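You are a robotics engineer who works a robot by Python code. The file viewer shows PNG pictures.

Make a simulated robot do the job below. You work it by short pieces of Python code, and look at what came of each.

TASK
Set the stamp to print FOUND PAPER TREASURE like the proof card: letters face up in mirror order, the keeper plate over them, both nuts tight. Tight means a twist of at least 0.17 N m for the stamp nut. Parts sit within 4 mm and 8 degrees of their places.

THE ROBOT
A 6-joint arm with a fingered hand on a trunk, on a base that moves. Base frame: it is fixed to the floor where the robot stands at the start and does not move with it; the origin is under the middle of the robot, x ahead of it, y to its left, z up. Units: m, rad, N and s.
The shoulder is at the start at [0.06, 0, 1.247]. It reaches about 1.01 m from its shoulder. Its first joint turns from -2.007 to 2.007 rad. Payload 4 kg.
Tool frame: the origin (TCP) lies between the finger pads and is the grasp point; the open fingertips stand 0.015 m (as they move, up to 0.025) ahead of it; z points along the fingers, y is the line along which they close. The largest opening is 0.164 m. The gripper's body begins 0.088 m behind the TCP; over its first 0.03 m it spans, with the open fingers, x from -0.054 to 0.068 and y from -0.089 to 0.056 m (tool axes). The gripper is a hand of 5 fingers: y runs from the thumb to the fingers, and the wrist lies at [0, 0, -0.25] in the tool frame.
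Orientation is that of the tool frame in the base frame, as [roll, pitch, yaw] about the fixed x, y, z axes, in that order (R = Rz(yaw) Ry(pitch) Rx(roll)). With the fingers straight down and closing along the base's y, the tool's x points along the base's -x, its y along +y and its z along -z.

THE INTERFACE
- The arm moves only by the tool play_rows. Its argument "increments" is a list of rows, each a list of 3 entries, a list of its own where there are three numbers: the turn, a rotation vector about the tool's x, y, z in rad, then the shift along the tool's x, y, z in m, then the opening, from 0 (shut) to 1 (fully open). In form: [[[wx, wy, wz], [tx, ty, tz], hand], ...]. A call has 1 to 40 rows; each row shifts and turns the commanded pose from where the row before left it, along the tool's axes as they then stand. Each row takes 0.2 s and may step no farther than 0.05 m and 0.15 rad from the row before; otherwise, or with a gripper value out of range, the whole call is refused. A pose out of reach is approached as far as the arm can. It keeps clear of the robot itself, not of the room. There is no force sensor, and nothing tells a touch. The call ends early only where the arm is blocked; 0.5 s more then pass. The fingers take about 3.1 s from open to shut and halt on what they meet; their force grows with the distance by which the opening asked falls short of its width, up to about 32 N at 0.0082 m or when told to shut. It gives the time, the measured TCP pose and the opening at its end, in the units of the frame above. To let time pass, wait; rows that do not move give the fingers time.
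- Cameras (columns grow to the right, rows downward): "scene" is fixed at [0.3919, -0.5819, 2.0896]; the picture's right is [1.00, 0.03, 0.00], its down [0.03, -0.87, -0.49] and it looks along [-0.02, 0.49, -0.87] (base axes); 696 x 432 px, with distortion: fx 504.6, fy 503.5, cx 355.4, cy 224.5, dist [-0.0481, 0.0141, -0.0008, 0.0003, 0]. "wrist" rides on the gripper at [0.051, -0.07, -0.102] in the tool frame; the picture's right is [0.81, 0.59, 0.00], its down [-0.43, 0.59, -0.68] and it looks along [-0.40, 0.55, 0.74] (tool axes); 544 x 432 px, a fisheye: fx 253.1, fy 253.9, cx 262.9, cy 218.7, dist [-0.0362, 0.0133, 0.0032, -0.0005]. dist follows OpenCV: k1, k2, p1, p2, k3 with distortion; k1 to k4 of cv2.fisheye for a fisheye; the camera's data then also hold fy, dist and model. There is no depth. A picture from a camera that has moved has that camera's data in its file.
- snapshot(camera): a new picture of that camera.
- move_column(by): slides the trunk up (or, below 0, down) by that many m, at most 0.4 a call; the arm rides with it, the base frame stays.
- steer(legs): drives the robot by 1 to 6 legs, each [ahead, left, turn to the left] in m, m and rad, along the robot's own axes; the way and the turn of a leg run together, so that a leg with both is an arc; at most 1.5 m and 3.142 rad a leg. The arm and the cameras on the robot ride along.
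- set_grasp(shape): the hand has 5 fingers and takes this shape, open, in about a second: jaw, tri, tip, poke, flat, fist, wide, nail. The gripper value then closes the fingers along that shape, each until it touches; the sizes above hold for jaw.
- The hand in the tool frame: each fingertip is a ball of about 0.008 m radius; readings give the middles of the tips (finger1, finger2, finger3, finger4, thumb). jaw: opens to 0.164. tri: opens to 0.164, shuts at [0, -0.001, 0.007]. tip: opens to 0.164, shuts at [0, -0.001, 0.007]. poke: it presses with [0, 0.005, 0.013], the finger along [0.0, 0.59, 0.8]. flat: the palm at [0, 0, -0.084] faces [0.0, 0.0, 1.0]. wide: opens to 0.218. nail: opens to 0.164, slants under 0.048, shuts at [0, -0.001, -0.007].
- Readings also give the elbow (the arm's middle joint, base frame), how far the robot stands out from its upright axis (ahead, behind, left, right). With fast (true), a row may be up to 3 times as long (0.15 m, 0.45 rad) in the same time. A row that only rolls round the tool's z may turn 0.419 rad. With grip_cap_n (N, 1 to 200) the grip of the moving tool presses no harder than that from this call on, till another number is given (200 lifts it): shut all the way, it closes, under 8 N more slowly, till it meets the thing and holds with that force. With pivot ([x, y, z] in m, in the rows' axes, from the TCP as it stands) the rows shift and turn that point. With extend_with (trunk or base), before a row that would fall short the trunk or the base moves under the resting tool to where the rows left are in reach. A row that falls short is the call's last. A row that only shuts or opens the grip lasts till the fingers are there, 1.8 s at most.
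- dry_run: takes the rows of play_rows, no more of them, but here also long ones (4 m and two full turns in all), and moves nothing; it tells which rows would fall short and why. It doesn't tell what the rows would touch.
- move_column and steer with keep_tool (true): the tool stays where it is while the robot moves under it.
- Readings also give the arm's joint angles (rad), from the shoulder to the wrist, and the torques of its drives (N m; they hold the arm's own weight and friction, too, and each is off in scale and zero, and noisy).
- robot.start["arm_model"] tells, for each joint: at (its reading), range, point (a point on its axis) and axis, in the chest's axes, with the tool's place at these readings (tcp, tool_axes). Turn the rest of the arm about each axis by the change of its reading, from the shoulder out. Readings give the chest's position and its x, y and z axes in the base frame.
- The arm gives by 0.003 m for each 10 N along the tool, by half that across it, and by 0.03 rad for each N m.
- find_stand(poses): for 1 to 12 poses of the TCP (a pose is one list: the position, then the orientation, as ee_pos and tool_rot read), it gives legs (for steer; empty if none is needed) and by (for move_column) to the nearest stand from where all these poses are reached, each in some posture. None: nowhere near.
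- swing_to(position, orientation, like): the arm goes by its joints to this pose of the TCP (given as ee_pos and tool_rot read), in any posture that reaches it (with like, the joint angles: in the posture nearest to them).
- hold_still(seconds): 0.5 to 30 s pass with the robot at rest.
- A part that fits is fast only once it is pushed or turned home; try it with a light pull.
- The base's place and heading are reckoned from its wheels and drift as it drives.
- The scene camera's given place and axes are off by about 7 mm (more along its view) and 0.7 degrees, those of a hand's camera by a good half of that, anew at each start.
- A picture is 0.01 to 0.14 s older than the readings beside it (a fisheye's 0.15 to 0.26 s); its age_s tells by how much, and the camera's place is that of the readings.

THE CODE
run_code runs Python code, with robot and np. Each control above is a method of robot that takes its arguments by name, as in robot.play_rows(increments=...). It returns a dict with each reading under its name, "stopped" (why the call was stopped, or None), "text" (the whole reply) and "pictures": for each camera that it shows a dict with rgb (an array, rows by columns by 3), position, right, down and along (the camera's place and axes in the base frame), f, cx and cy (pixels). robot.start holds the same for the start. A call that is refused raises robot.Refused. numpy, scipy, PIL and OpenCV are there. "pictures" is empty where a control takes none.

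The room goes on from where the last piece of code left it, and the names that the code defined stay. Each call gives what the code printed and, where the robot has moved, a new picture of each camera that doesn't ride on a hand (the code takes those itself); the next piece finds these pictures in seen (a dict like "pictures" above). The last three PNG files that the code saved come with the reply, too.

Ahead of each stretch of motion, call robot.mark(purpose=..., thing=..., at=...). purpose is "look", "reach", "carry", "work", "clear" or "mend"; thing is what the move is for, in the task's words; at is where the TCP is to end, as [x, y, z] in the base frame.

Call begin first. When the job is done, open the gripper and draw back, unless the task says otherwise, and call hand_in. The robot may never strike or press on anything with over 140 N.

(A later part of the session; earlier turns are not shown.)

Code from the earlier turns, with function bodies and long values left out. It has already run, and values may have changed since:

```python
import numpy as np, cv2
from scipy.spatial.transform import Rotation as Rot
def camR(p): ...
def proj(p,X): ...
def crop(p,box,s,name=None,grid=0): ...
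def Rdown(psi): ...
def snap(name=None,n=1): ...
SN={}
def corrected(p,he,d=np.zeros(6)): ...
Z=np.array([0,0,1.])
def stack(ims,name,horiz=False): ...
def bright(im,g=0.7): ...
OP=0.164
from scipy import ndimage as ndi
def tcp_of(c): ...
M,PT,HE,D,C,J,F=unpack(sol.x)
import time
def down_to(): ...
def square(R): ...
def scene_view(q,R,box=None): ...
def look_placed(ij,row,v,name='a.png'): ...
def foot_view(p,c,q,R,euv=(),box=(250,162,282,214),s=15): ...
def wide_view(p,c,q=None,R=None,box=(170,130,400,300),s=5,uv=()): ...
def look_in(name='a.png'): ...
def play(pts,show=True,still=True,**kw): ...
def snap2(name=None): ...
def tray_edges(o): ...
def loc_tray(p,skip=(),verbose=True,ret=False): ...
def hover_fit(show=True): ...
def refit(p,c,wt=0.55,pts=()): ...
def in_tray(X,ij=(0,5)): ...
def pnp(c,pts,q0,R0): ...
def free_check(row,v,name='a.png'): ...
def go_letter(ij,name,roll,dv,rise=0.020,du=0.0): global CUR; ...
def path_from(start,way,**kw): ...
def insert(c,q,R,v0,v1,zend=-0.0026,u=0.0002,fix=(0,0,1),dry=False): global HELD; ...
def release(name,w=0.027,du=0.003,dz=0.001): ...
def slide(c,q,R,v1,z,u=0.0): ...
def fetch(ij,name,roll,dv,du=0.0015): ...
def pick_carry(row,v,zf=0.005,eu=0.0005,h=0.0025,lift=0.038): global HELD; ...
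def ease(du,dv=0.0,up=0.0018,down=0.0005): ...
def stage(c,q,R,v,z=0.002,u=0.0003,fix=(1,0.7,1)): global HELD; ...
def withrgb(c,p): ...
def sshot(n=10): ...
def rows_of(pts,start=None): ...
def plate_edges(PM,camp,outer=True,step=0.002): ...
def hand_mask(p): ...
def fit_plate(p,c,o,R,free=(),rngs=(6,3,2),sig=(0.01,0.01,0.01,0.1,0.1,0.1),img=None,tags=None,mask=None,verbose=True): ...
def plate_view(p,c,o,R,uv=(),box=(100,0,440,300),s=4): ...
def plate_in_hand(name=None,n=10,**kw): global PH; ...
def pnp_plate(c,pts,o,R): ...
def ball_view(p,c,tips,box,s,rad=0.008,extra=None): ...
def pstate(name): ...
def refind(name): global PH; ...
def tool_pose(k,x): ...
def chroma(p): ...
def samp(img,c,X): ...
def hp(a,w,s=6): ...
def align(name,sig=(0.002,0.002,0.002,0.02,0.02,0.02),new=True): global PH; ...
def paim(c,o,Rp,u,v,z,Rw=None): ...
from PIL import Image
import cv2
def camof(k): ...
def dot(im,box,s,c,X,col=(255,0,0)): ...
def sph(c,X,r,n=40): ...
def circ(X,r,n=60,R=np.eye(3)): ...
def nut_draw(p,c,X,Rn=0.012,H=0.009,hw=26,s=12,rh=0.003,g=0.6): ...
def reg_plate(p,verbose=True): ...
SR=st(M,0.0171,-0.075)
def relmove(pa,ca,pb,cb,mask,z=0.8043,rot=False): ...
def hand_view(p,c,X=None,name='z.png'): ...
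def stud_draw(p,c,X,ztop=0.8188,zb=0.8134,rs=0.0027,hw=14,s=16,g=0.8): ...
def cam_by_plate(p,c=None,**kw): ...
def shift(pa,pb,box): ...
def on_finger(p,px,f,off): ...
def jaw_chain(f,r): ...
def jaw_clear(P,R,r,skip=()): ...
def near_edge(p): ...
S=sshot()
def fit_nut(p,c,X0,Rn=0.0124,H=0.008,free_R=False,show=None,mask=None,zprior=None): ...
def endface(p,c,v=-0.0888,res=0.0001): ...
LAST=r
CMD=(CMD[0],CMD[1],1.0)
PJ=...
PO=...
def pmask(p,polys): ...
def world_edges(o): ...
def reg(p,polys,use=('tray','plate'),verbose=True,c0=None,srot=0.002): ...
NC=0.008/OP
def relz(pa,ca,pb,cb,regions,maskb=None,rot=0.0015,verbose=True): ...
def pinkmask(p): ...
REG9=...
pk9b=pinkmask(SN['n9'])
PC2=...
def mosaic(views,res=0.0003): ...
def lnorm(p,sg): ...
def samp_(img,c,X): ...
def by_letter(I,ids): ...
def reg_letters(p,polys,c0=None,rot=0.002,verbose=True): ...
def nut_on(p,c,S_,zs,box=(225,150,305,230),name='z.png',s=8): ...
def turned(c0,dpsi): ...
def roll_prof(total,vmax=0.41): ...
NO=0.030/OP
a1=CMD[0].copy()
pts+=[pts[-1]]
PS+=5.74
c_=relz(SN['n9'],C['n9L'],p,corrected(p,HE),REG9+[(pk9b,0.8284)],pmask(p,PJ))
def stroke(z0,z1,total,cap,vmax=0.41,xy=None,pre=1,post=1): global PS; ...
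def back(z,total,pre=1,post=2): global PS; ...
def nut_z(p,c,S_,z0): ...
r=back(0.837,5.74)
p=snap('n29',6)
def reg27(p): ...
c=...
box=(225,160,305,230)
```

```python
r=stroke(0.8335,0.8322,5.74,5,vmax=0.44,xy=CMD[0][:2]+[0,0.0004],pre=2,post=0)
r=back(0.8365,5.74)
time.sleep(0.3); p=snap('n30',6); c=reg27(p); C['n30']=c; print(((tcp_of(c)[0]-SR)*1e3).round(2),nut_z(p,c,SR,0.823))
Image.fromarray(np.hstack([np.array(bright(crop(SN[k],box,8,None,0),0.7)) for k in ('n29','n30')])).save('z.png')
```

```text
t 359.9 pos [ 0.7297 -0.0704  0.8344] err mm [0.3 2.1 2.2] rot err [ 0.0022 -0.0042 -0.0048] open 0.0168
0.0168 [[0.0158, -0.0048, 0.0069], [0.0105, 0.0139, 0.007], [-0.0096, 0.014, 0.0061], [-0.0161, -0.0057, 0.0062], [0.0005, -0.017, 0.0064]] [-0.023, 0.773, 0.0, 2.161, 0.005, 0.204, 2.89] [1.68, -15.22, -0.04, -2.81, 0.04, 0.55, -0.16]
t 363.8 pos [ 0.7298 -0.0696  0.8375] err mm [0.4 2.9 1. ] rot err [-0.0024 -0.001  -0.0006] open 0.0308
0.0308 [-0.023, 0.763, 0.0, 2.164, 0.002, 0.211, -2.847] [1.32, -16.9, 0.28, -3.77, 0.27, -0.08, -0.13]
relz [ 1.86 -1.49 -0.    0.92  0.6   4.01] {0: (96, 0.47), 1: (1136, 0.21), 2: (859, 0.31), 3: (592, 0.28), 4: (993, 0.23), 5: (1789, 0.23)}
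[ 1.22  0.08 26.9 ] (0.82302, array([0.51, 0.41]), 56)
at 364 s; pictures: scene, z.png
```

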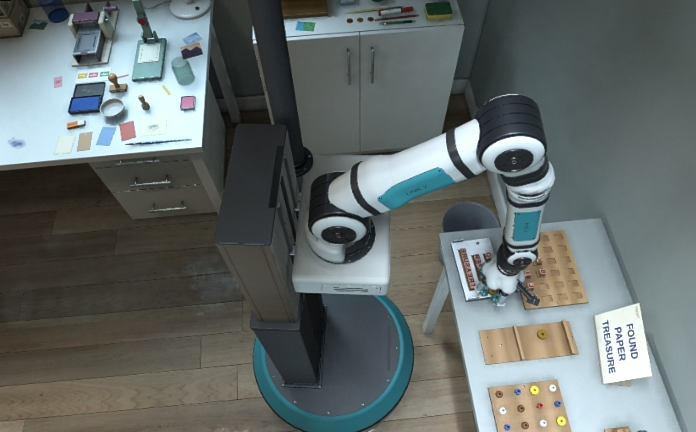

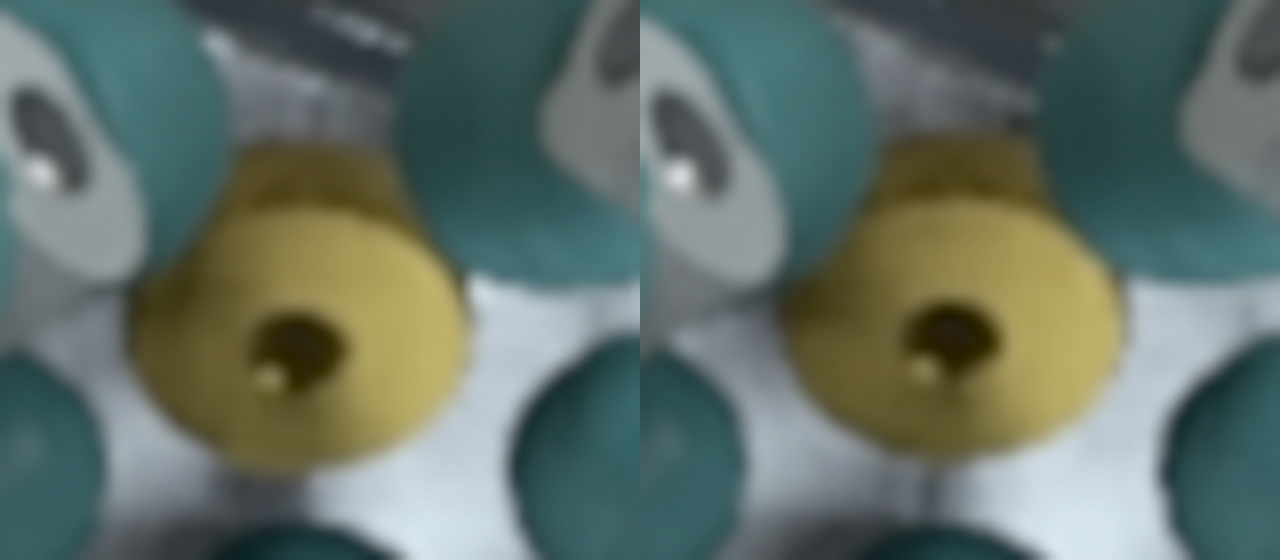

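```python
p=snap('n30',24)
def nut_top(p,c,X,hw=0.016,res=0.00008,g=0.5):
    t=np.arange(-hw,hw,res); U_,V_=np.meshgrid(-t,-t,indexing='ij'); P_=X+U_.reshape(-1,1)*[1,0,0]+V_.reshape(-1,1)*[0,1,0]
    uv=proj(c,P_).astype(np.float32).reshape(*U_.shape,2); return bright(Image.fromarray(cv2.remap(p['rgb'],uv[...,0],uv[...,1],cv2.INTER_LANCZOS4)),g)
SRn=SR+[0.0005,0.0004,0]
ims=[np.array(nut_top(SN[k],C[k],np.r_[SRn[:2],z])) for k,z in (('n27',0.8245),('n29',0.8232),('n30',0.8230))]
im2=[np.array(nut_top(SN[k],C[k],np.r_[SRn[:2],z],0.006,0.00003,0.4)) for k,z in (('n27',0.8245),('n29',0.8232),('n30',0.8230))]
Image.fromarray(np.vstack([np.hstack(ims),np.hstack([a_[:400,:400] for a_ in im2])])).save('z.png')
box=(200,125,330,255); bright(crop(p,box,8,None,0),0.7).save('y.png')
```

```text
at 364 s; pictures: z.png, y.png
```

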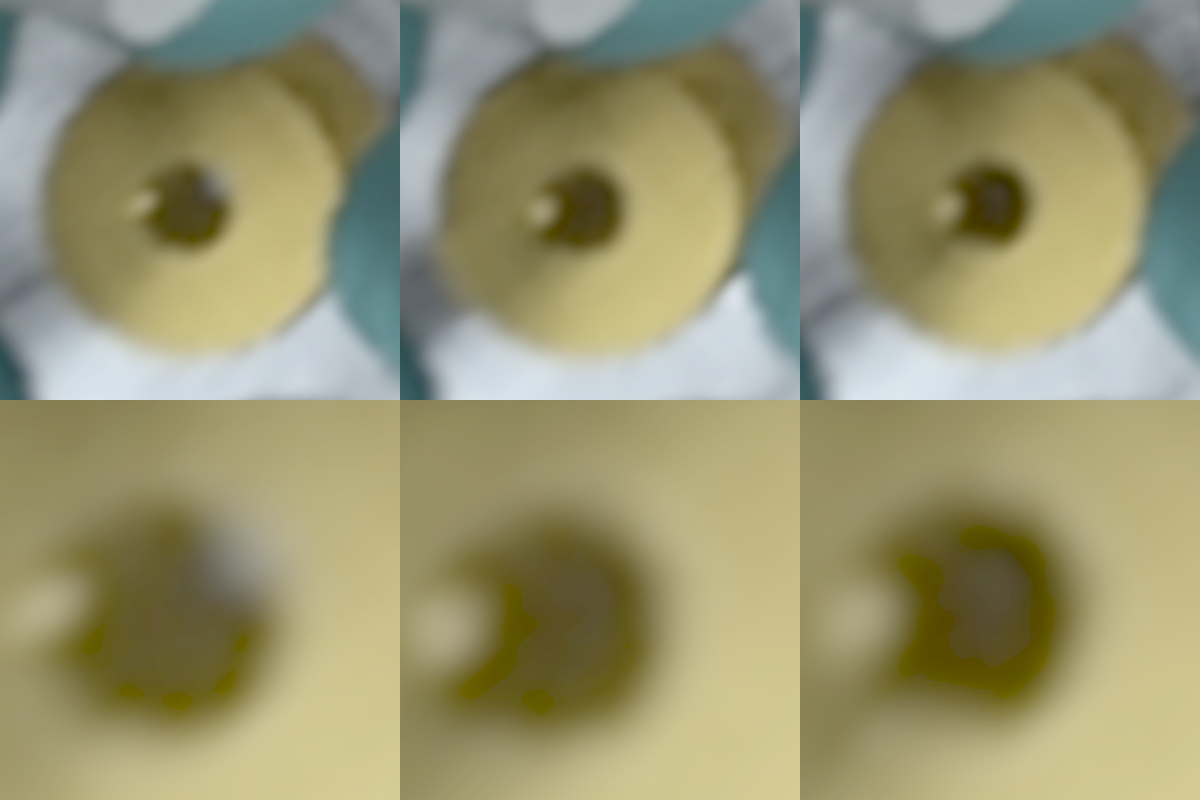

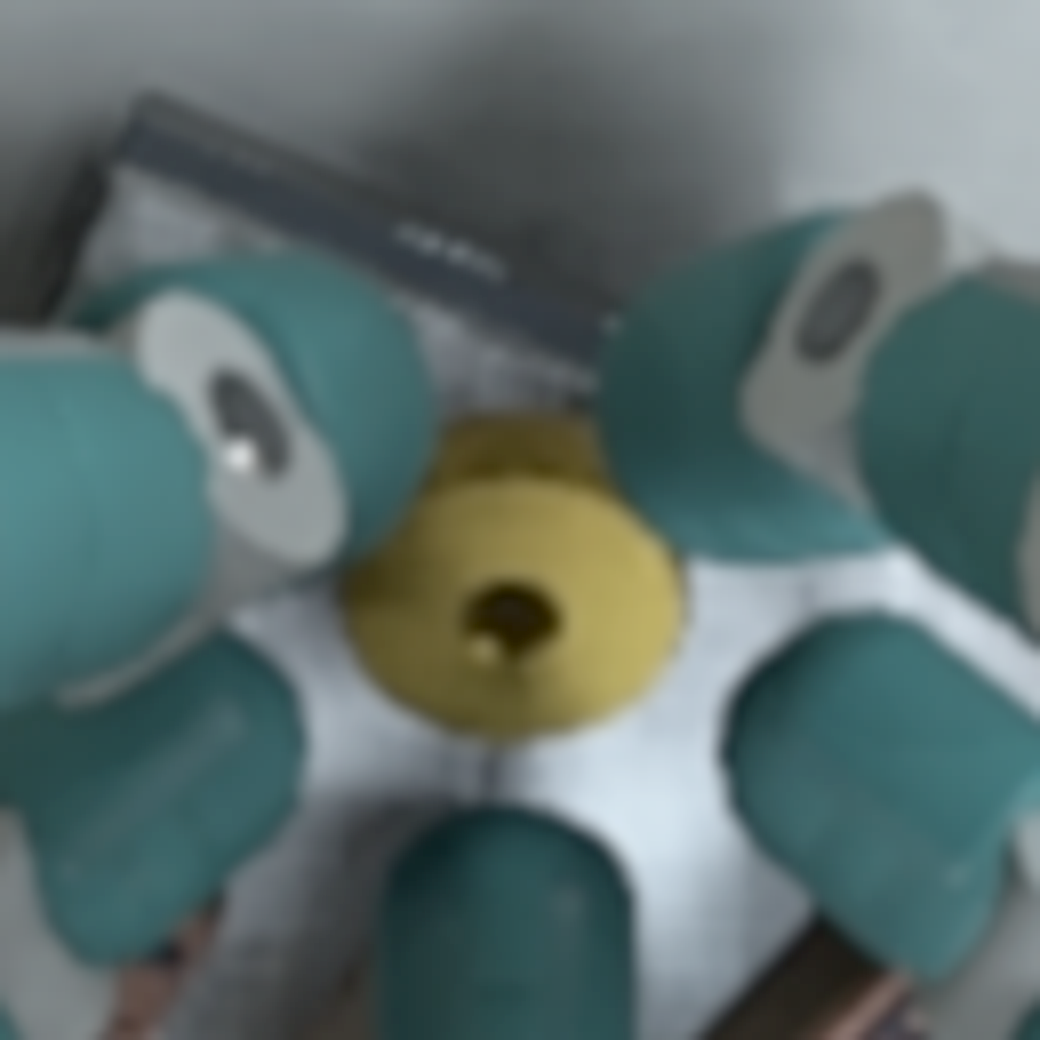

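```python
p27=SN['n27']; c27=C['n27']
pk27=pinkmask(p27); pk27[:,330:]=False; pk27[:,100:180]&=(np.arange(432)[:,None]<215); pk27[150:235,150:300]=False
pk27&=~ndi.binary_dilation(pmask(p27,[]),iterations=2)
REG27=[([(208,148),(216,128),(270,150),(264,161),(235,150)],0.805),(pk27,0.8284),([(100,4),(188,32),(178,62),(170,58),(176,40),(100,16)],0.8066),([(330,14),(428,96),(470,50),(478,56),(428,114),(324,24)],0.804)]
def nut_drop(p,c,pref,cref,X,zs=np.arange(-0.006,0.003,0.00005)):
    t=np.arange(-0.015,0.015,0.0004); U_,V_=np.meshgrid(t,t); rr=np.hypot(U_,V_); w=(cref['position']-X)[:2]; w/=np.linalg.norm(w); al=(U_*w[0]+V_*w[1])/np.maximum(rr,1e-6)
    m=((rr>0.009)&(rr<0.0145)&((al<-0.6)|(al>0.93)))|(rr<0.0055); D_=np.c_[U_[m],V_[m],0*U_[m]]
    def img(p): a=ndi.gaussian_filter(p['rgb'].astype(np.float32),(0.6,0.6,0)); return [(a[...,0]-a[...,2])/(a.sum(-1)+20)*3,np.log(a[...,0]+10)*0.5]
    A_=[samp_(i_,cref,X+D_) for i_ in img(pref)]; Ib=img(p); lat=np.array([-w[1],w[0],0]); best=[]
    for dz in zs:
        for dl in np.arange(-0.0012,0.00121,0.0002):
            e=sum(np.mean(((b_:=samp_(i_,c,X+D_+dz*Z+dl*lat))-b_.mean()-a_+a_.mean())**2) for i_,a_ in zip(Ib,A_)); best.append((e,dz,dl))
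    e,dz,dl=min(best); return round(dz*1e3,2),round(dl*1e3,2),round(float(np.sqrt(e)),3)
X27=np.r_[SRn[:2],0.8259]
for k in ('n29','n30'):
    c=relz(p27,c27,SN[k],corrected(SN[k],HE),REG27); C[k]=c; print(k,((tcp_of(c)[0]-SR)*1e3).round(2),nut_drop(SN[k],c,p27,c27,X27))
a_=p27['rgb'].copy(); a_[pk27]=(0,255,0)
for q,z in REG27:
    if np.shape(q)!=(432,544): cv2.polylines(a_,[np.array(q,np.int32)],True,(255,0,0))
Image.fromarray(a_).save('m.png')
```

```text
relz [ 1.46 -1.11 -0.48  1.3   5.18 -4.64] {0: (927, 0.54), 1: (2391, 0.17), 2: (1317, 0.14), 3: (2595, 0.17)}
n29 [ 0.49 -0.64 26.91] (np.float64(-0.9), np.float64(0.0), 0.101)
relz [ 1.7  -1.4   0.12  0.08 -0.03  3.46] {0: (927, 0.38), 1: (2391, 0.16), 2: (1317, 0.17), 3: (2595, 0.18)}
n30 [ 1.16  0.11 26.93] (np.float64(-1.95), np.float64(0.0), 0.086)
at 364 s; pictures: m.png
```

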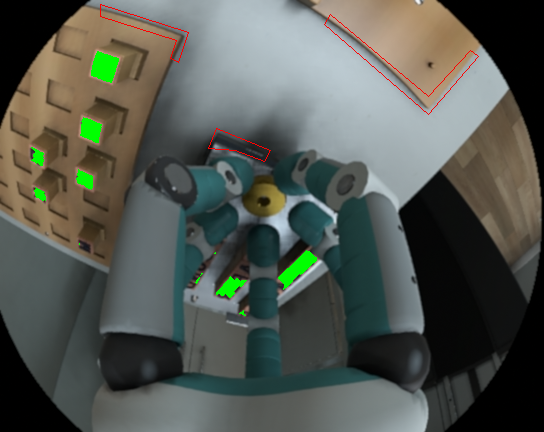

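```python
NO=0.0255/OP
def cycle(name,z0,z1,cap,zb=0.836):
    r=stroke(z0,z1,5.74,cap,vmax=0.44,pre=1,post=0)
    r=back(zb,5.74,post=1)
    time.sleep(0.3); p=snap(name,8); c=relz(p27,c27,p,corrected(p,HE),REG27,rot=0.004); C[name]=c; print(((tcp_of(c)[0]-SR)*1e3).round(2),nut_drop(p,c,p27,c27,X27))
    bright(crop(p,(200,125,330,255),6,None,0),0.7).save('z.png')
cycle('n31',0.8325,0.8314,5)
```

```text
t 367.6 pos [ 0.7286 -0.071   0.8325] err mm [-0.8  1.5  1.1] rot err [-0.0004  0.0015 -0.0058] open 0.0185
0.0185 [[0.0166, -0.0051, 0.0065], [0.01, 0.0143, 0.0066], [-0.0094, 0.0135, 0.0068], [-0.0165, -0.0051, 0.0072], [-0.0008, -0.017, 0.0063]] [-0.021, 0.777, 0.0, 2.157, 0.005, 0.206, 2.89] [1.56, -15.61, -0.34, -2.4, 0.0, 0.23, -0.14]
t 371.4 pos [ 0.728  -0.0683  0.8374] err mm [-1.4  4.2  1.4] rot err [ 0.0004  0.0015 -0.0006] open 0.0239
0.0239 [-0.023, 0.764, 0.0, 2.164, 0.017, 0.213, -2.866] [0.99, -16.9, 0.05, -4.12, 0.01, -0.06, -0.16]
relz [  0.4   -1.83   0.25   0.28  -1.35 -12.5 ] {0: (927, 0.53), 1: (2391, 0.16), 2: (1317, 0.17), 3: (2595, 0.16)}
[-0.25  0.25 25.96] (np.float64(-2.0), np.float64(-0.6), 0.193)
at 371 s; pictures: scene, z.png
```

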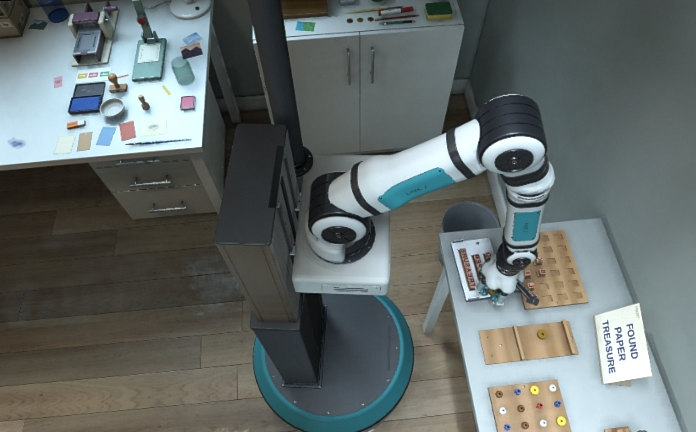

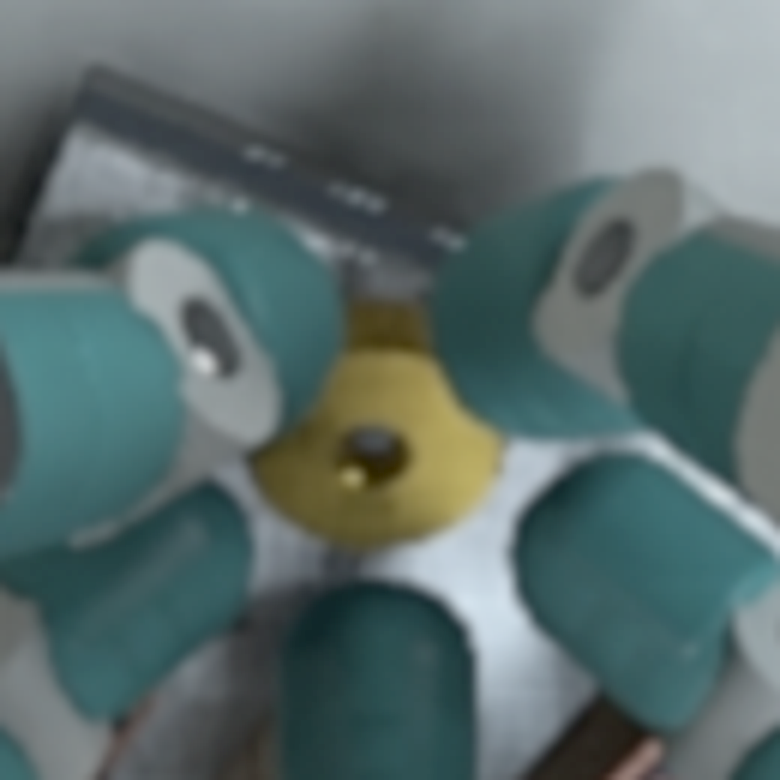

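```python
print(LAST['t'],CMD[0],PS,CMD[2]*OP)
def nut_drop(p,c,pref,cref,X,zs=np.arange(-0.007,0.002,0.00005)):
    t=np.arange(-0.015,0.015,0.0003); U_,V_=np.meshgrid(t,t); rr=np.hypot(U_,V_); w=(cref['position']-X)[:2]; w/=np.linalg.norm(w); al=(U_*w[0]+V_*w[1])/np.maximum(rr,1e-6)
    out=[]; lat=np.array([-w[1],w[0],0])
    for m,ch in (((rr>0.009)&(rr<0.0145)&(al<-0.65),0),((rr>0.009)&(rr<0.0145)&(al>0.975),1)):
        D_=np.c_[U_[m],V_[m],0*U_[m]]
        def img(p): a=ndi.gaussian_filter(p['rgb'].astype(np.float32),(0.6,0.6,0)); return (a[...,0]-a[...,2]) if ch==0 else a[...,0]
        nz=lambda a:(a-a.mean())/a.std()
        A_=nz(samp_(img(pref),cref,X+D_)); Ib=img(p)
        e=[np.mean((nz(samp_(Ib,c,X+D_+dz*Z))-A_)**2) for dz in zs]; out.append((round(float(zs[np.argmin(e)]*1e3),2),round(float(np.sqrt(min(e))),2)))
    return out
for k in ('n29','n30','n31'): print(k,nut_drop(SN[k],C[k],p27,c27,X27))
ims=[np.array(nut_top(SN[k],C[k],np.r_[SRn[:2],z],res=0.0001)) for k,z in (('n27',0.8259),('n29',0.8250),('n30',0.8240),('n31',0.8231))]
Image.fromarray(np.hstack(ims)).save('z.png')
```

```text
371.4 [ 0.72939359 -0.0725466   0.836     ] 2.87 0.025499999999999995
n29 [(-0.9, 0.16), (-0.7, 0.12)]
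n30 [(-1.7, 0.06), (-1.7, 0.08)]
n31 [(-2.95, 0.13), (-2.6, 0.1)]
at 371 s; pictures: z.png
```

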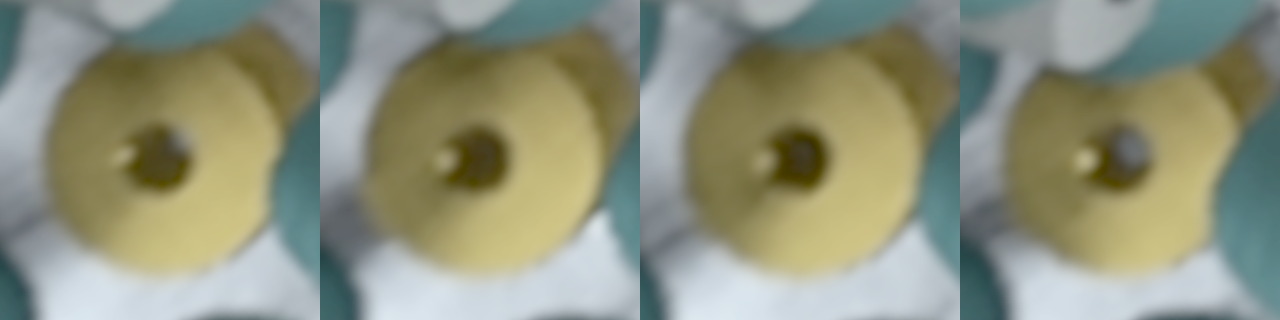

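```python
def stroke2(zc,z1,total,cap,vmax=0.44,xy=None,ramp=0.2,pitch=0.001):
    global PS
    xy=CMD[0][:2].copy() if xy is None else xy
    pr=roll_prof(-total,vmax); dz=pitch*total/(2*np.pi)
    pts=[(np.r_[xy,zc],Rdown(PS),NC)]+[(np.r_[xy,zc+(z1+dz-zc)*min(1,(i+1)/len(pr)/ramp)-dz*d_/pr[-1]],Rdown(PS+d_),NC) for i,d_ in enumerate(pr)]
    r=play(pts,still=False,grip_cap_n=cap,fast=True); PS-=total
    tp=np.array(r['fingertips']); ang=np.degrees(np.arctan2(tp[:,1],tp[:,0]))-[-18,54,126,-162,-90]
    print('open',r['opening'],'r',(np.hypot(tp[:,0],tp[:,1])*1e3).round(1),'z',(tp[:,2]*1e3).round(1),'twist deg',ang.round(1),'q7',r['joint angles'][-1],'tau',r['joint torques']); return r
robot.mark(purpose='work',thing='nut 1',at=[SR[0],SR[1],0.832])
r=stroke2(0.8320,0.8280,5.74,12)
time.sleep(0.3); p=snap('n32',6); bright(crop(p,(170,125,360,290),5,None,0),0.7).save('z.png')
```

```text
t 375.1 pos [ 0.7311 -0.0707  0.8349] err mm [1.7 1.8 6.9] rot err [ 0.0014 -0.0085  0.0132] open 0.0161
open 0.0161 r [14.3 16.5 17.7 15.8  9.8] z [4.  3.8 5.  4.5 2.9] twist deg [-15.9 -35.7 -36.  323.6   0.6] q7 2.866 tau [1.25, -8.93, 0.08, -1.75, 0.36, 0.08, 0.14]
at 375 s; pictures: scene, z.png
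```

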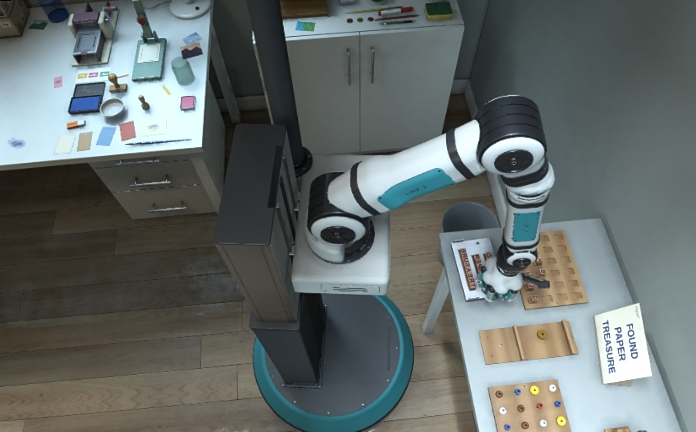

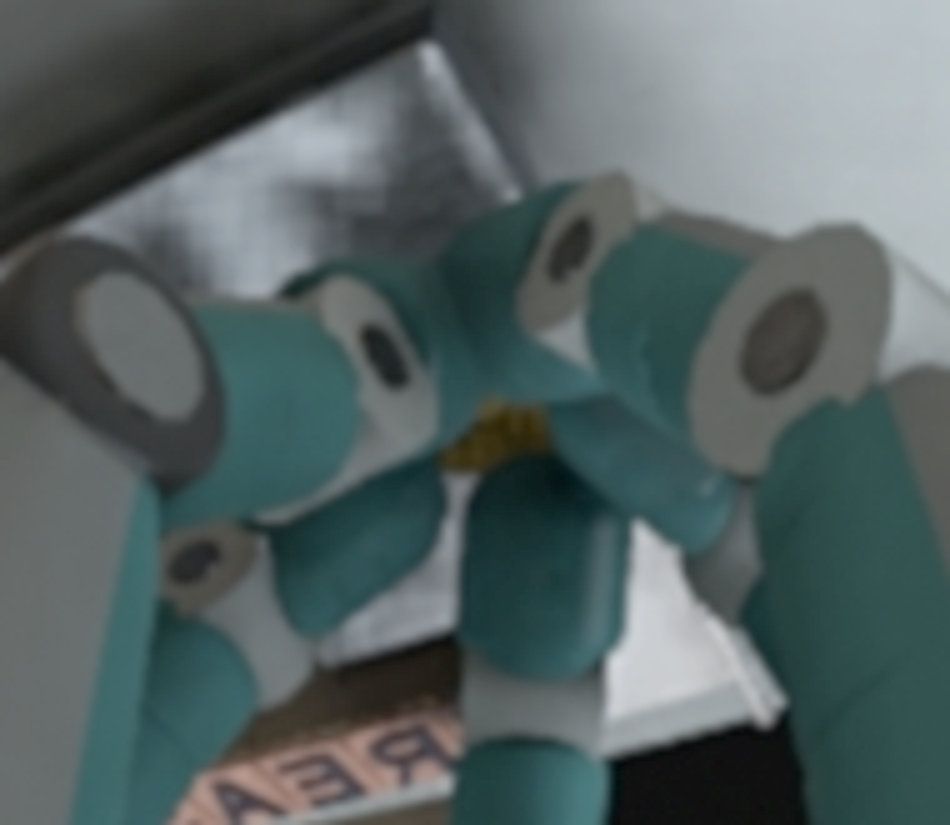

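```python
def sense(n=2):
    global LAST
    for i in range(n):
        r=robot.hold_still(seconds=0.5); LAST=r; tp=np.array(r['fingertips']); ang=(np.degrees(np.arctan2(tp[:,1],tp[:,0]))-[-18,54,126,-162,-90]+180)%360-180
        print(r['t'],'r',(np.hypot(tp[:,0],tp[:,1])*1e3).round(1),'twist',ang.round(0),'q7',r['joint angles'][-1],'tau',r['joint torques'])
sense(2)
p=snap('n33',8); c=reg_letters(p,PC2); print(((tcp_of(c)[0]-SR)*1e3).round(2))
bright(crop(p,(0,0,544,432),2,None,0),0.8).save('z.png')
```

```text
375.6 r [14.3 16.5 17.7 15.8  9.8] twist [-16. -36. -36. -36.   1.] q7 2.876 tau [1.59, -9.98, -0.24, -0.55, 0.44, 0.58, 0.04]
376.1 r [14.3 16.4 17.7 15.8  9.8] twist [-16. -44. -36. -36.   1.] q7 2.88 tau [2.28, -9.88, -0.19, -0.56, 0.42, 0.52, 0.1]
letters 4 [-0.26  0.72 -0.41 -0.08 -1.72  0.56] rms 0.68
[ 2.47  1.25 24.38]
at 376 s; pictures: scene, z.png
```

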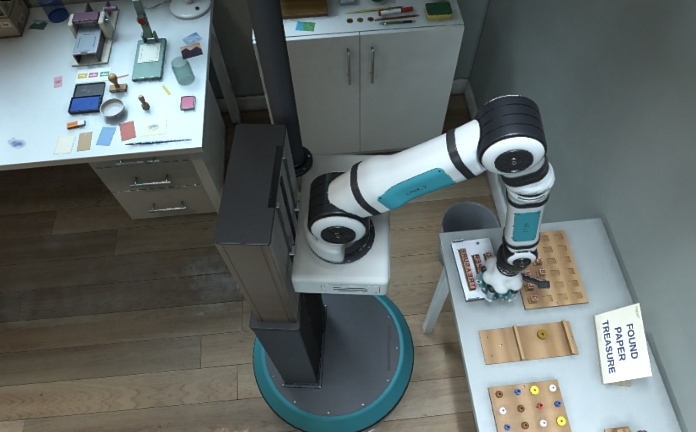

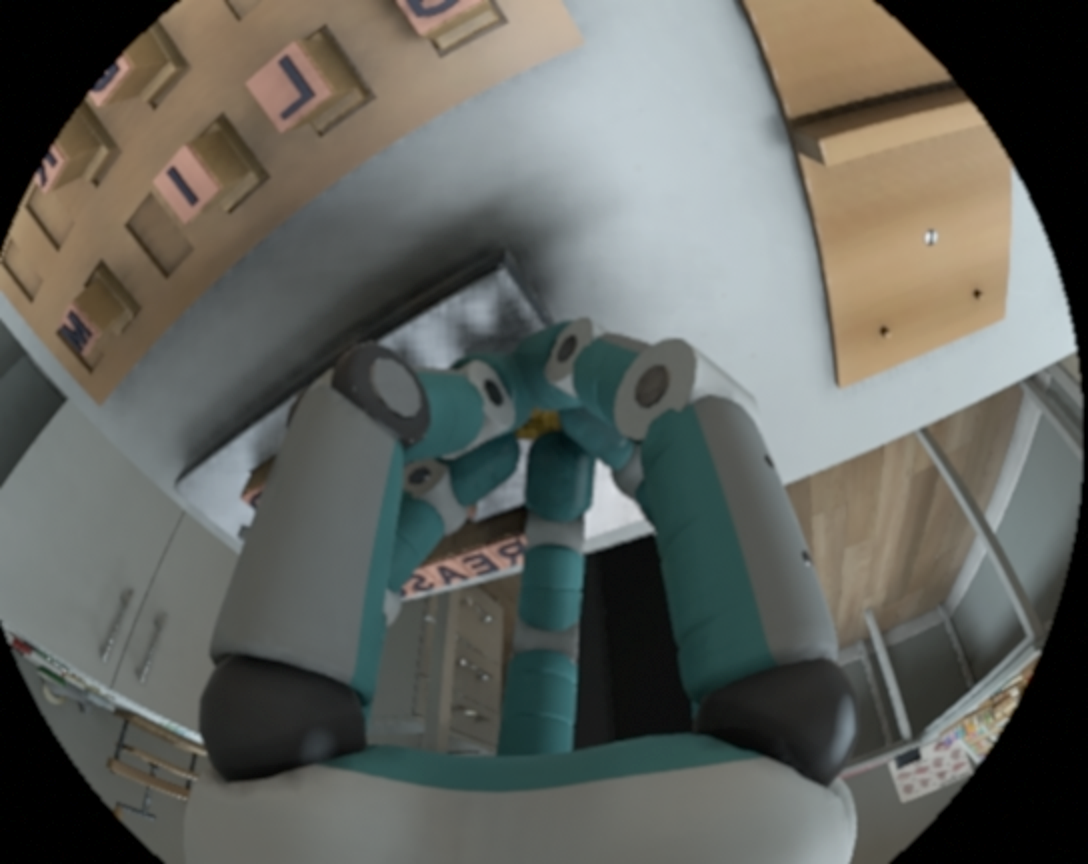

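```python
a0=CMD[0].copy()+[-0.0008,-0.0005,0]
r=play([(a0-[0,0,0.0015],Rdown(PS-0.03),NC),(a0-[0,0,0.002],Rdown(PS-0.10),NC)],still=False,grip_cap_n=15); PS-=0.10
print(r['fingertips'],r['joint angles'][-1],r['joint torques'])
sense(1)
```

```text
t 376.9 pos [ 0.7313 -0.0706  0.8346] err mm [2.7 2.4 8.6] rot err [-0.0021 -0.0111  0.0082] open 0.0165
[[0.0106, -0.0105, 0.0046], [0.0161, 0.0029, 0.0045], [0.0011, 0.0167, 0.0043], [-0.0142, 0.0054, 0.0043], [0.0001, -0.0098, 0.0029]] 2.986 [1.76, -7.25, -0.14, -0.61, 0.29, 0.61, 0.09]
377.4 r [14.9 16.4 16.7 15.2  9.8] twist [-27. -44. -40. -39.   1.] q7 2.99 tau [2.52, -8.65, 0.05, 0.03, 0.32, 0.43, 0.05]
at 377 s; pictures: scene
```

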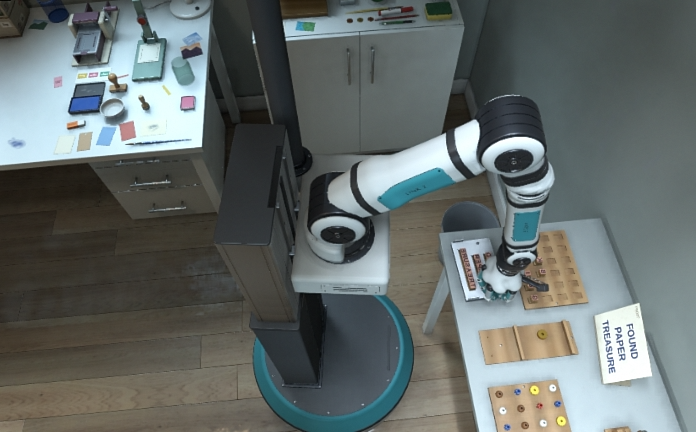

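```python
def unload(zb=0.8375,xy=None):
    xy=CMD[0][:2].copy() if xy is None else xy; z0=CMD[0][2]
    return [(np.r_[xy,z0+(zb-z0)*0.6],Rdown(PS),NC),(np.r_[xy,zb],Rdown(PS),NC),(np.r_[xy,zb],Rdown(PS),NO),(np.r_[xy,zb],Rdown(PS),NO)]
xy=np.array([0.7294,-0.0725]); pts=unload(xy=xy)
pr=roll_prof(5.84,0.44); pts+=[(np.r_[xy,0.8375-0.0015*d_/5.84],Rdown(PS+d_),NO) for d_ in pr]; pts+=[pts[-1]]*2
r=play(pts,still=False,fast=True,grip_cap_n=5); PS+=5.84; print(PS,r['opening'],r['fingertips'],r['joint angles'][-1],r['joint torques'])
time.sleep(0.3); p=snap('n34',10); c=relz(p27,c27,p,corrected(p,HE),REG27,rot=0.004); C['n34']=c; print(((tcp_of(c)[0]-SR)*1e3).round(2),nut_drop(p,c,p27,c27,X27))
bright(crop(p,(170,115,360,330),5,None,0),0.7).save('z.png')
```

```text
t 382.4 pos [ 0.7299 -0.0709  0.8378] err mm [0.5 1.6 1.8] rot err [0.0014 0.0013 0.0014] open 0.0249
2.8699999999999997 0.0249 [[0.0193, -0.0065, 0.0074], [0.013, 0.0168, 0.0058], [-0.0119, 0.0173, 0.0052], [-0.0197, -0.0066, 0.0072], [0.0008, -0.0207, 0.007]] -2.866 [0.75, -16.84, 0.04, -3.89, 0.18, 0.0, -0.05]
relz [ 1.76 -1.21 -1.44 -0.59 -0.19  2.93] {0: (927, 0.42), 1: (2391, 0.16), 2: (1317, 0.16), 3: (2595, 0.15)}
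[ 0.25  0.36 26.52] [(-3.4, 0.17), (-3.35, 0.1)]
at 382 s; pictures: scene, z.png
```

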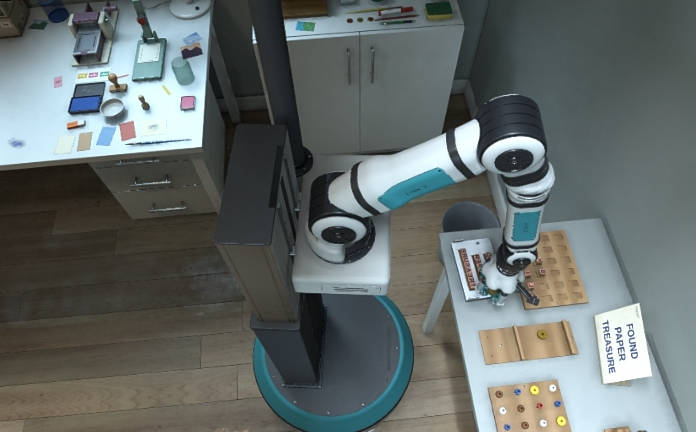

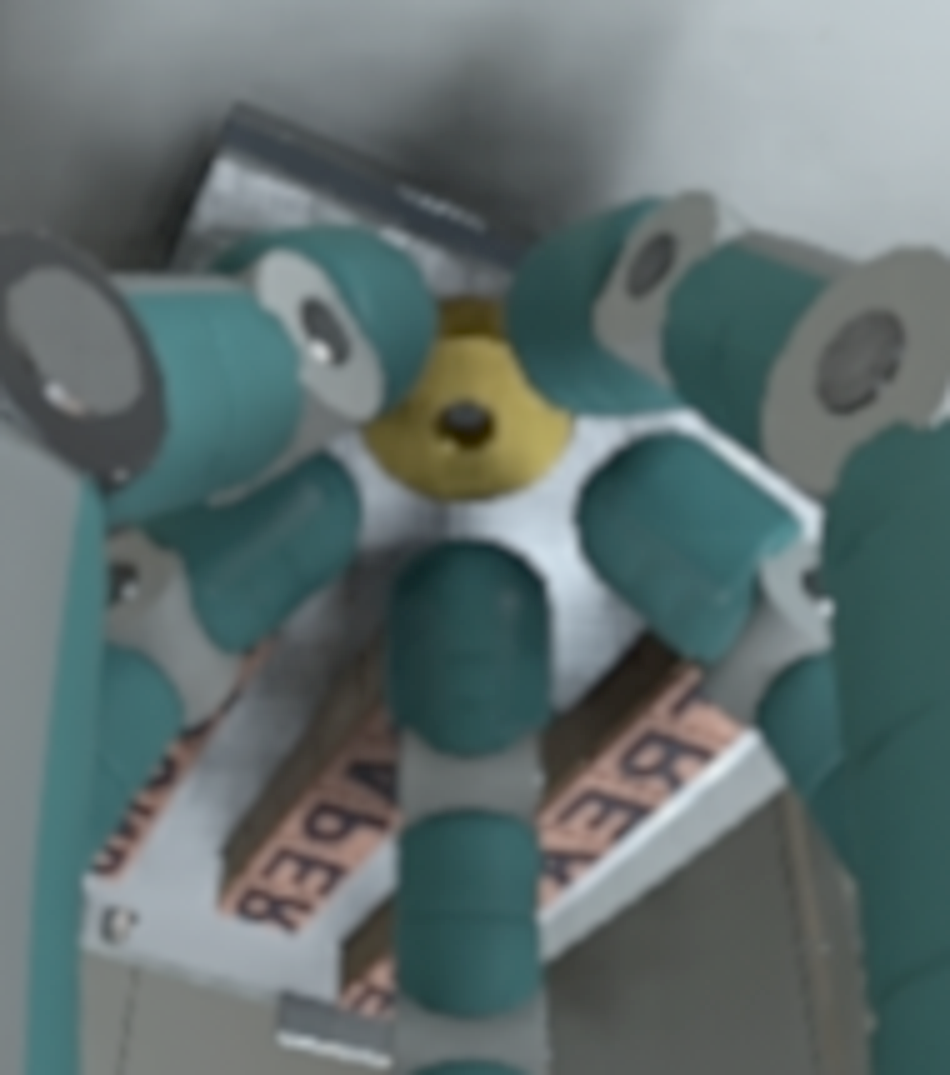

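```python
robot.mark(purpose='work',thing='nut 1',at=[SR[0],SR[1],0.834])
def report_(r):
    tp=np.array(r['fingertips']); ang=(np.degrees(np.arctan2(tp[:,1],tp[:,0]))-[-18,54,126,-162,-90]+180)%360-180
    print(r['t'],'r',(np.hypot(tp[:,0],tp[:,1])*1e3).round(1),'z',(tp[:,2]*1e3).round(1),'twist',ang.round(0),'q7',r['joint angles'][-1],'tau',r['joint torques'])
xy=CMD[0][:2]+[-0.0004,0]
pts=[(np.r_[xy,0.8335],Rdown(PS),NC),(np.r_[xy,0.8285],Rdown(PS-0.05),NC),(np.r_[xy,0.8245],Rdown(PS-0.25),NC)]+[(np.r_[xy,0.8232],Rdown(PS-d_),NC) for d_ in (0.55,0.85,1.15,1.38,1.5)]
r=play(pts,still=False,fast=True,grip_cap_n=20); PS-=1.5; report_(r)
sense(2)
p=snap('n35',8); bright(crop(p,(120,100,410,330),4,None,0),0.7).save('z.png')
```

```text
t 384.5 pos [ 0.7341 -0.0738  0.8286] err mm [ 5.1 -1.3  5.4] rot err [-0.0029 -0.0065  0.0042] open 0.0164
384.5 r [17.  17.7 19.9 13.8 14.2] z [ 3.5 -0.2 -0.1 -0.1  5.2] twist [-46. -69. -64. -74.   1.] q7 -1.339 tau [-3.96, -8.52, 0.22, 3.54, 1.07, 2.44, 0.12]
385.0 r [17.  18.  19.9 13.8 14.2] twist [-46. -72. -64. -74.   1.] q7 -1.342 tau [-3.83, -8.6, -0.35, 4.37, 1.22, 2.34, 0.02]
385.5 r [17.  18.  19.9 13.8 14.2] twist [-46. -72. -64. -74.   1.] q7 -1.342 tau [-4.37, -8.73, -0.08, 4.05, 1.17, 2.36, 0.06]
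at 385 s; pictures: scene, z.png
```

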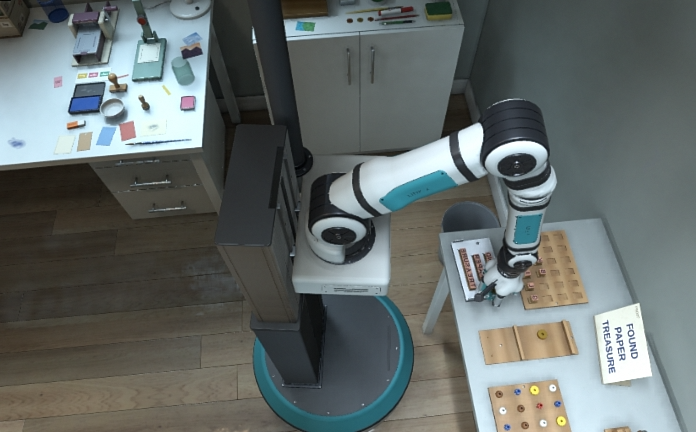

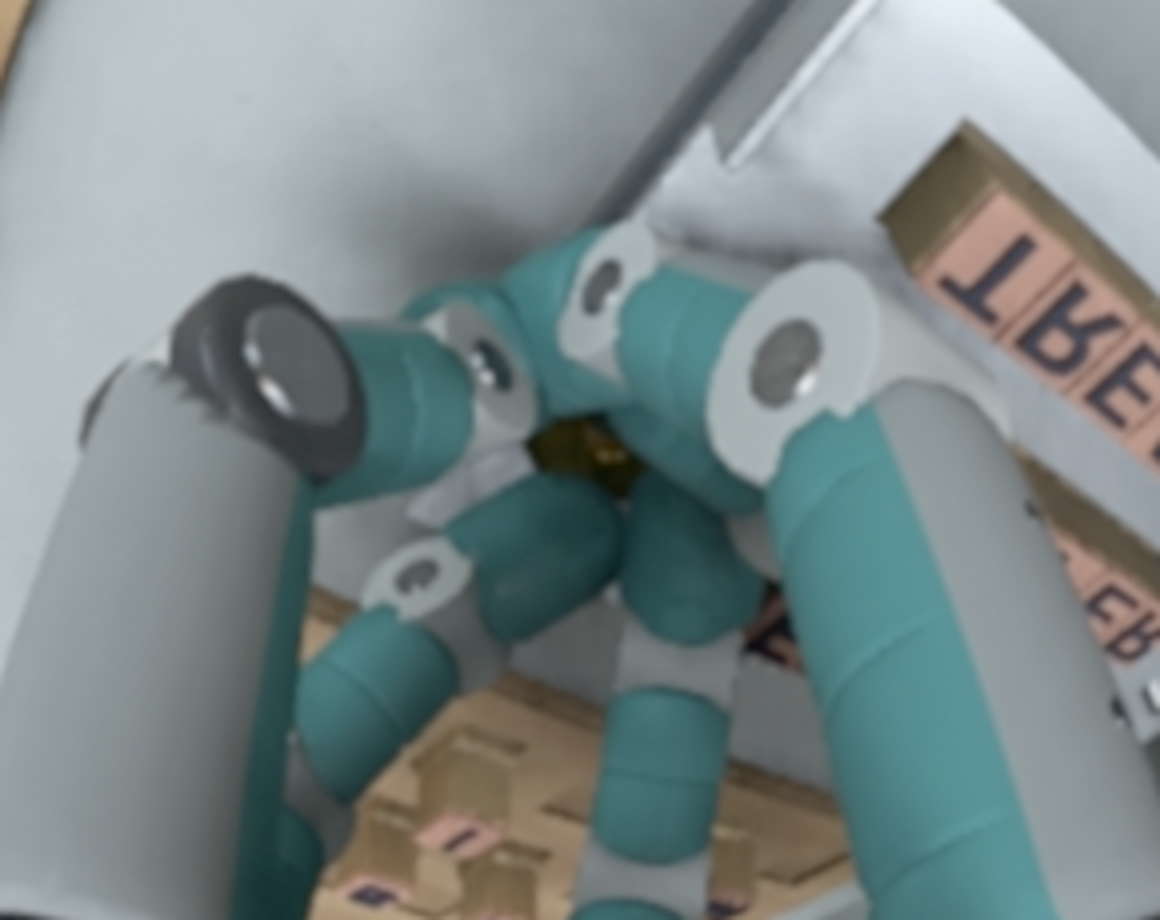

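```python
robot.mark(purpose='clear',thing='nut 1',at=[SR[0],SR[1],0.865])
xy=CMD[0][:2].copy(); NO=0.030/OP
pts=[(np.r_[xy,0.829],Rdown(PS),NC),(np.r_[xy,0.836],Rdown(PS),NC),(np.r_[xy,0.843],Rdown(PS),NO),(np.r_[xy,0.855],Rdown(PS),NO+0.06),(np.r_[xy,0.863],Rdown(PS),NO+0.12),(np.r_[xy,0.865],Rdown(PS),NO+0.18)]
r=play(pts,still=False,grip_cap_n=5); report_(r)
r=robot.set_grasp(shape='nail'); LAST=r; CMD=(CMD[0],CMD[1],1.0); print(r['t'],r['opening'])
time.sleep(0.3); p=snap('n36',10); c=reg_letters(p,PO); C['n36']=c; print(((tcp_of(c)[0]-SR)*1e3).round(2))
bright(crop(p,(0,0,544,432),2,None,0),0.8).save('n36.png'); nut_on(p,c,SRn,(0.8214,0.8234),box=(230,135,300,205),s=9)
```

```text
t 387.1 pos [ 0.7286 -0.0685  0.8642] err mm [-0.4  4.  -0.8] rot err [ 0.0016 -0.0003  0.0002] open 0.0453
387.1 r [31.1 29.7 29.6 29.9 31.8] z [5.8 6.3 6.2 6.  6. ] twist [-1. -2. -0.  0. -1.] q7 -1.346 tau [1.24, -16.37, -0.12, -4.36, 0.19, 0.01, -0.12]
388.0 0.1583
letters 13 [ 3.64 -3.11  0.31 -4.22  0.39 13.13] rms 0.46
[ 1.53  0.07 53.93]
at 388 s; pictures: scene, n36.png, z.png
```

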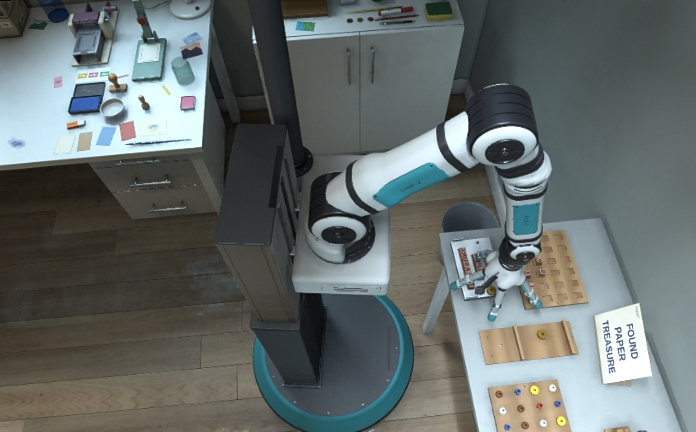

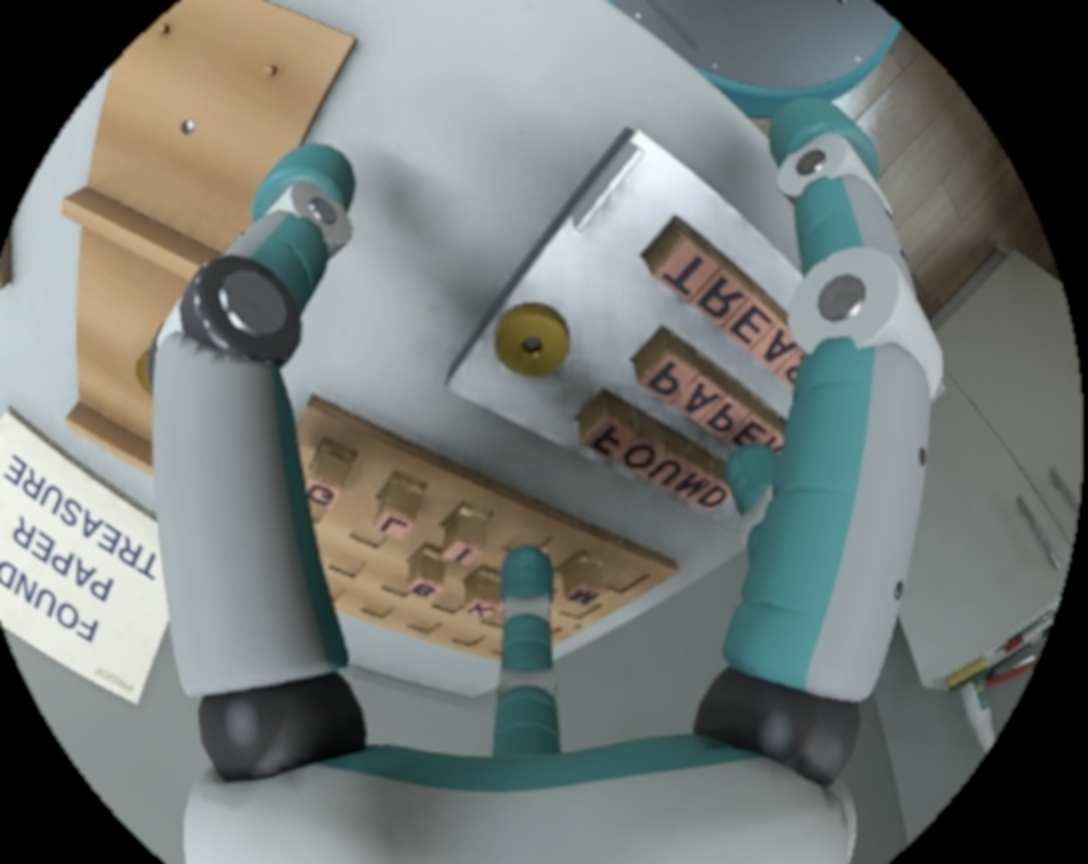

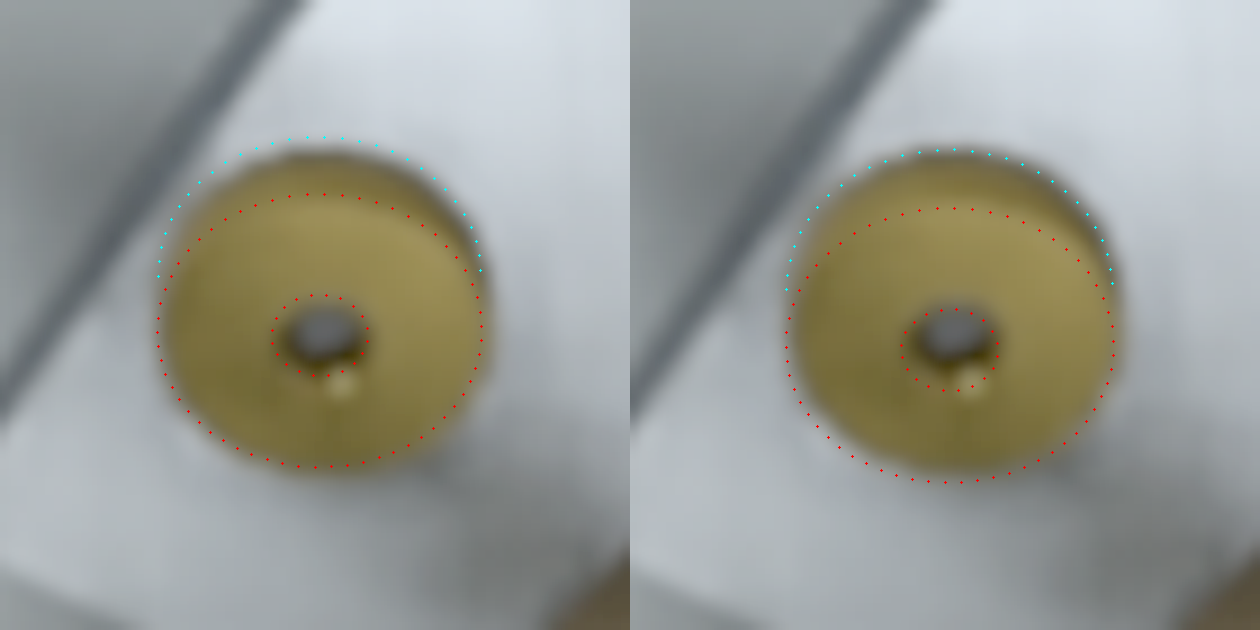

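```python
S2=sshot(12)
def ov(p,c,z,name=None,x0=0.62,x1=0.95,y0=-0.28,y1=0.14,res=0.0005):
    xs=np.arange(x1,x0,-res); ys=np.arange(y1,y0,-res); X_,Y_=np.meshgrid(xs,ys,indexing='ij'); uv=proj(c,np.c_[X_.ravel(),Y_.ravel(),np.full(X_.size,z)]).astype(np.float32).reshape(*X_.shape,2)
    return cv2.remap(p['rgb'],uv[...,0],uv[...,1],cv2.INTER_CUBIC)
# board and tray as a fixed reference: n25 (same heading, before tightening)
p25=SN['n25']; c25=C['n25']
REGB=[([(120,0),(172,12),(150,60),(120,130),(108,125),(138,55),(158,20),(116,10)],0.804),([(108,24),(130,24),(130,44),(108,44)],0.805),([(66,57),(85,57),(85,76),(66,76)],0.805),([(8,96),(30,96),(100,140),(95,160),(10,115)],0.813)]
pk25=pinkmask(p25); pk25[:280]=False; pk25[:,340:]=False; pk25&=~pmask(p25,PC2)
c_=relz(p25,c25,p,corrected(p,HE),REGB+[(ndi.binary_dilation(pk25,iterations=1),0.8283)],pmask(p,PO),rot=0.003); print('by board/tray',((tcp_of(c_)[0]-SR)*1e3).round(2),'by letters',((tcp_of(c)[0]-SR)*1e3).round(2),'raw',((tcp_of(corrected(p,HE))[0]-SR)*1e3).round(2))
print('rot letters vs board',Rot.from_matrix(camR(c)@camR(c_).T).as_rotvec().round(4))
box=(200,50,420,270); ims=[]
for cc_ in (c_,c):
    im=bright(crop(p,box,3,None,0),0.9); Et,Ep=world_edges(cc_['position']); dot(im,box,3,cc_,Ep[0]); ims.append(im)
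stack(ims,'z.png',True)
a_=ov(S,S,0.8134,x1=0.80,y0=-0.13,res=0.0004); b_=ov(S2,S2,0.8134,x1=0.80,y0=-0.13,res=0.0004); Image.fromarray(np.vstack([a_,b_])).save('s.png')
```

```text
relz [-0.17 -0.63  0.07 -2.55 -1.59  3.34] {0: (1192, 0.22), 1: (483, 0.3), 2: (400, 0.2), 3: (1703, 0.64), 4: (197, 0.31)}
by board/tray [-1.48  2.07 53.92] by letters [ 1.53  0.07 53.93] raw [-1.26  2.73 53.91]
rot letters vs board [-0.0017  0.002   0.0098]
at 388 s; pictures: z.png, s.png
```

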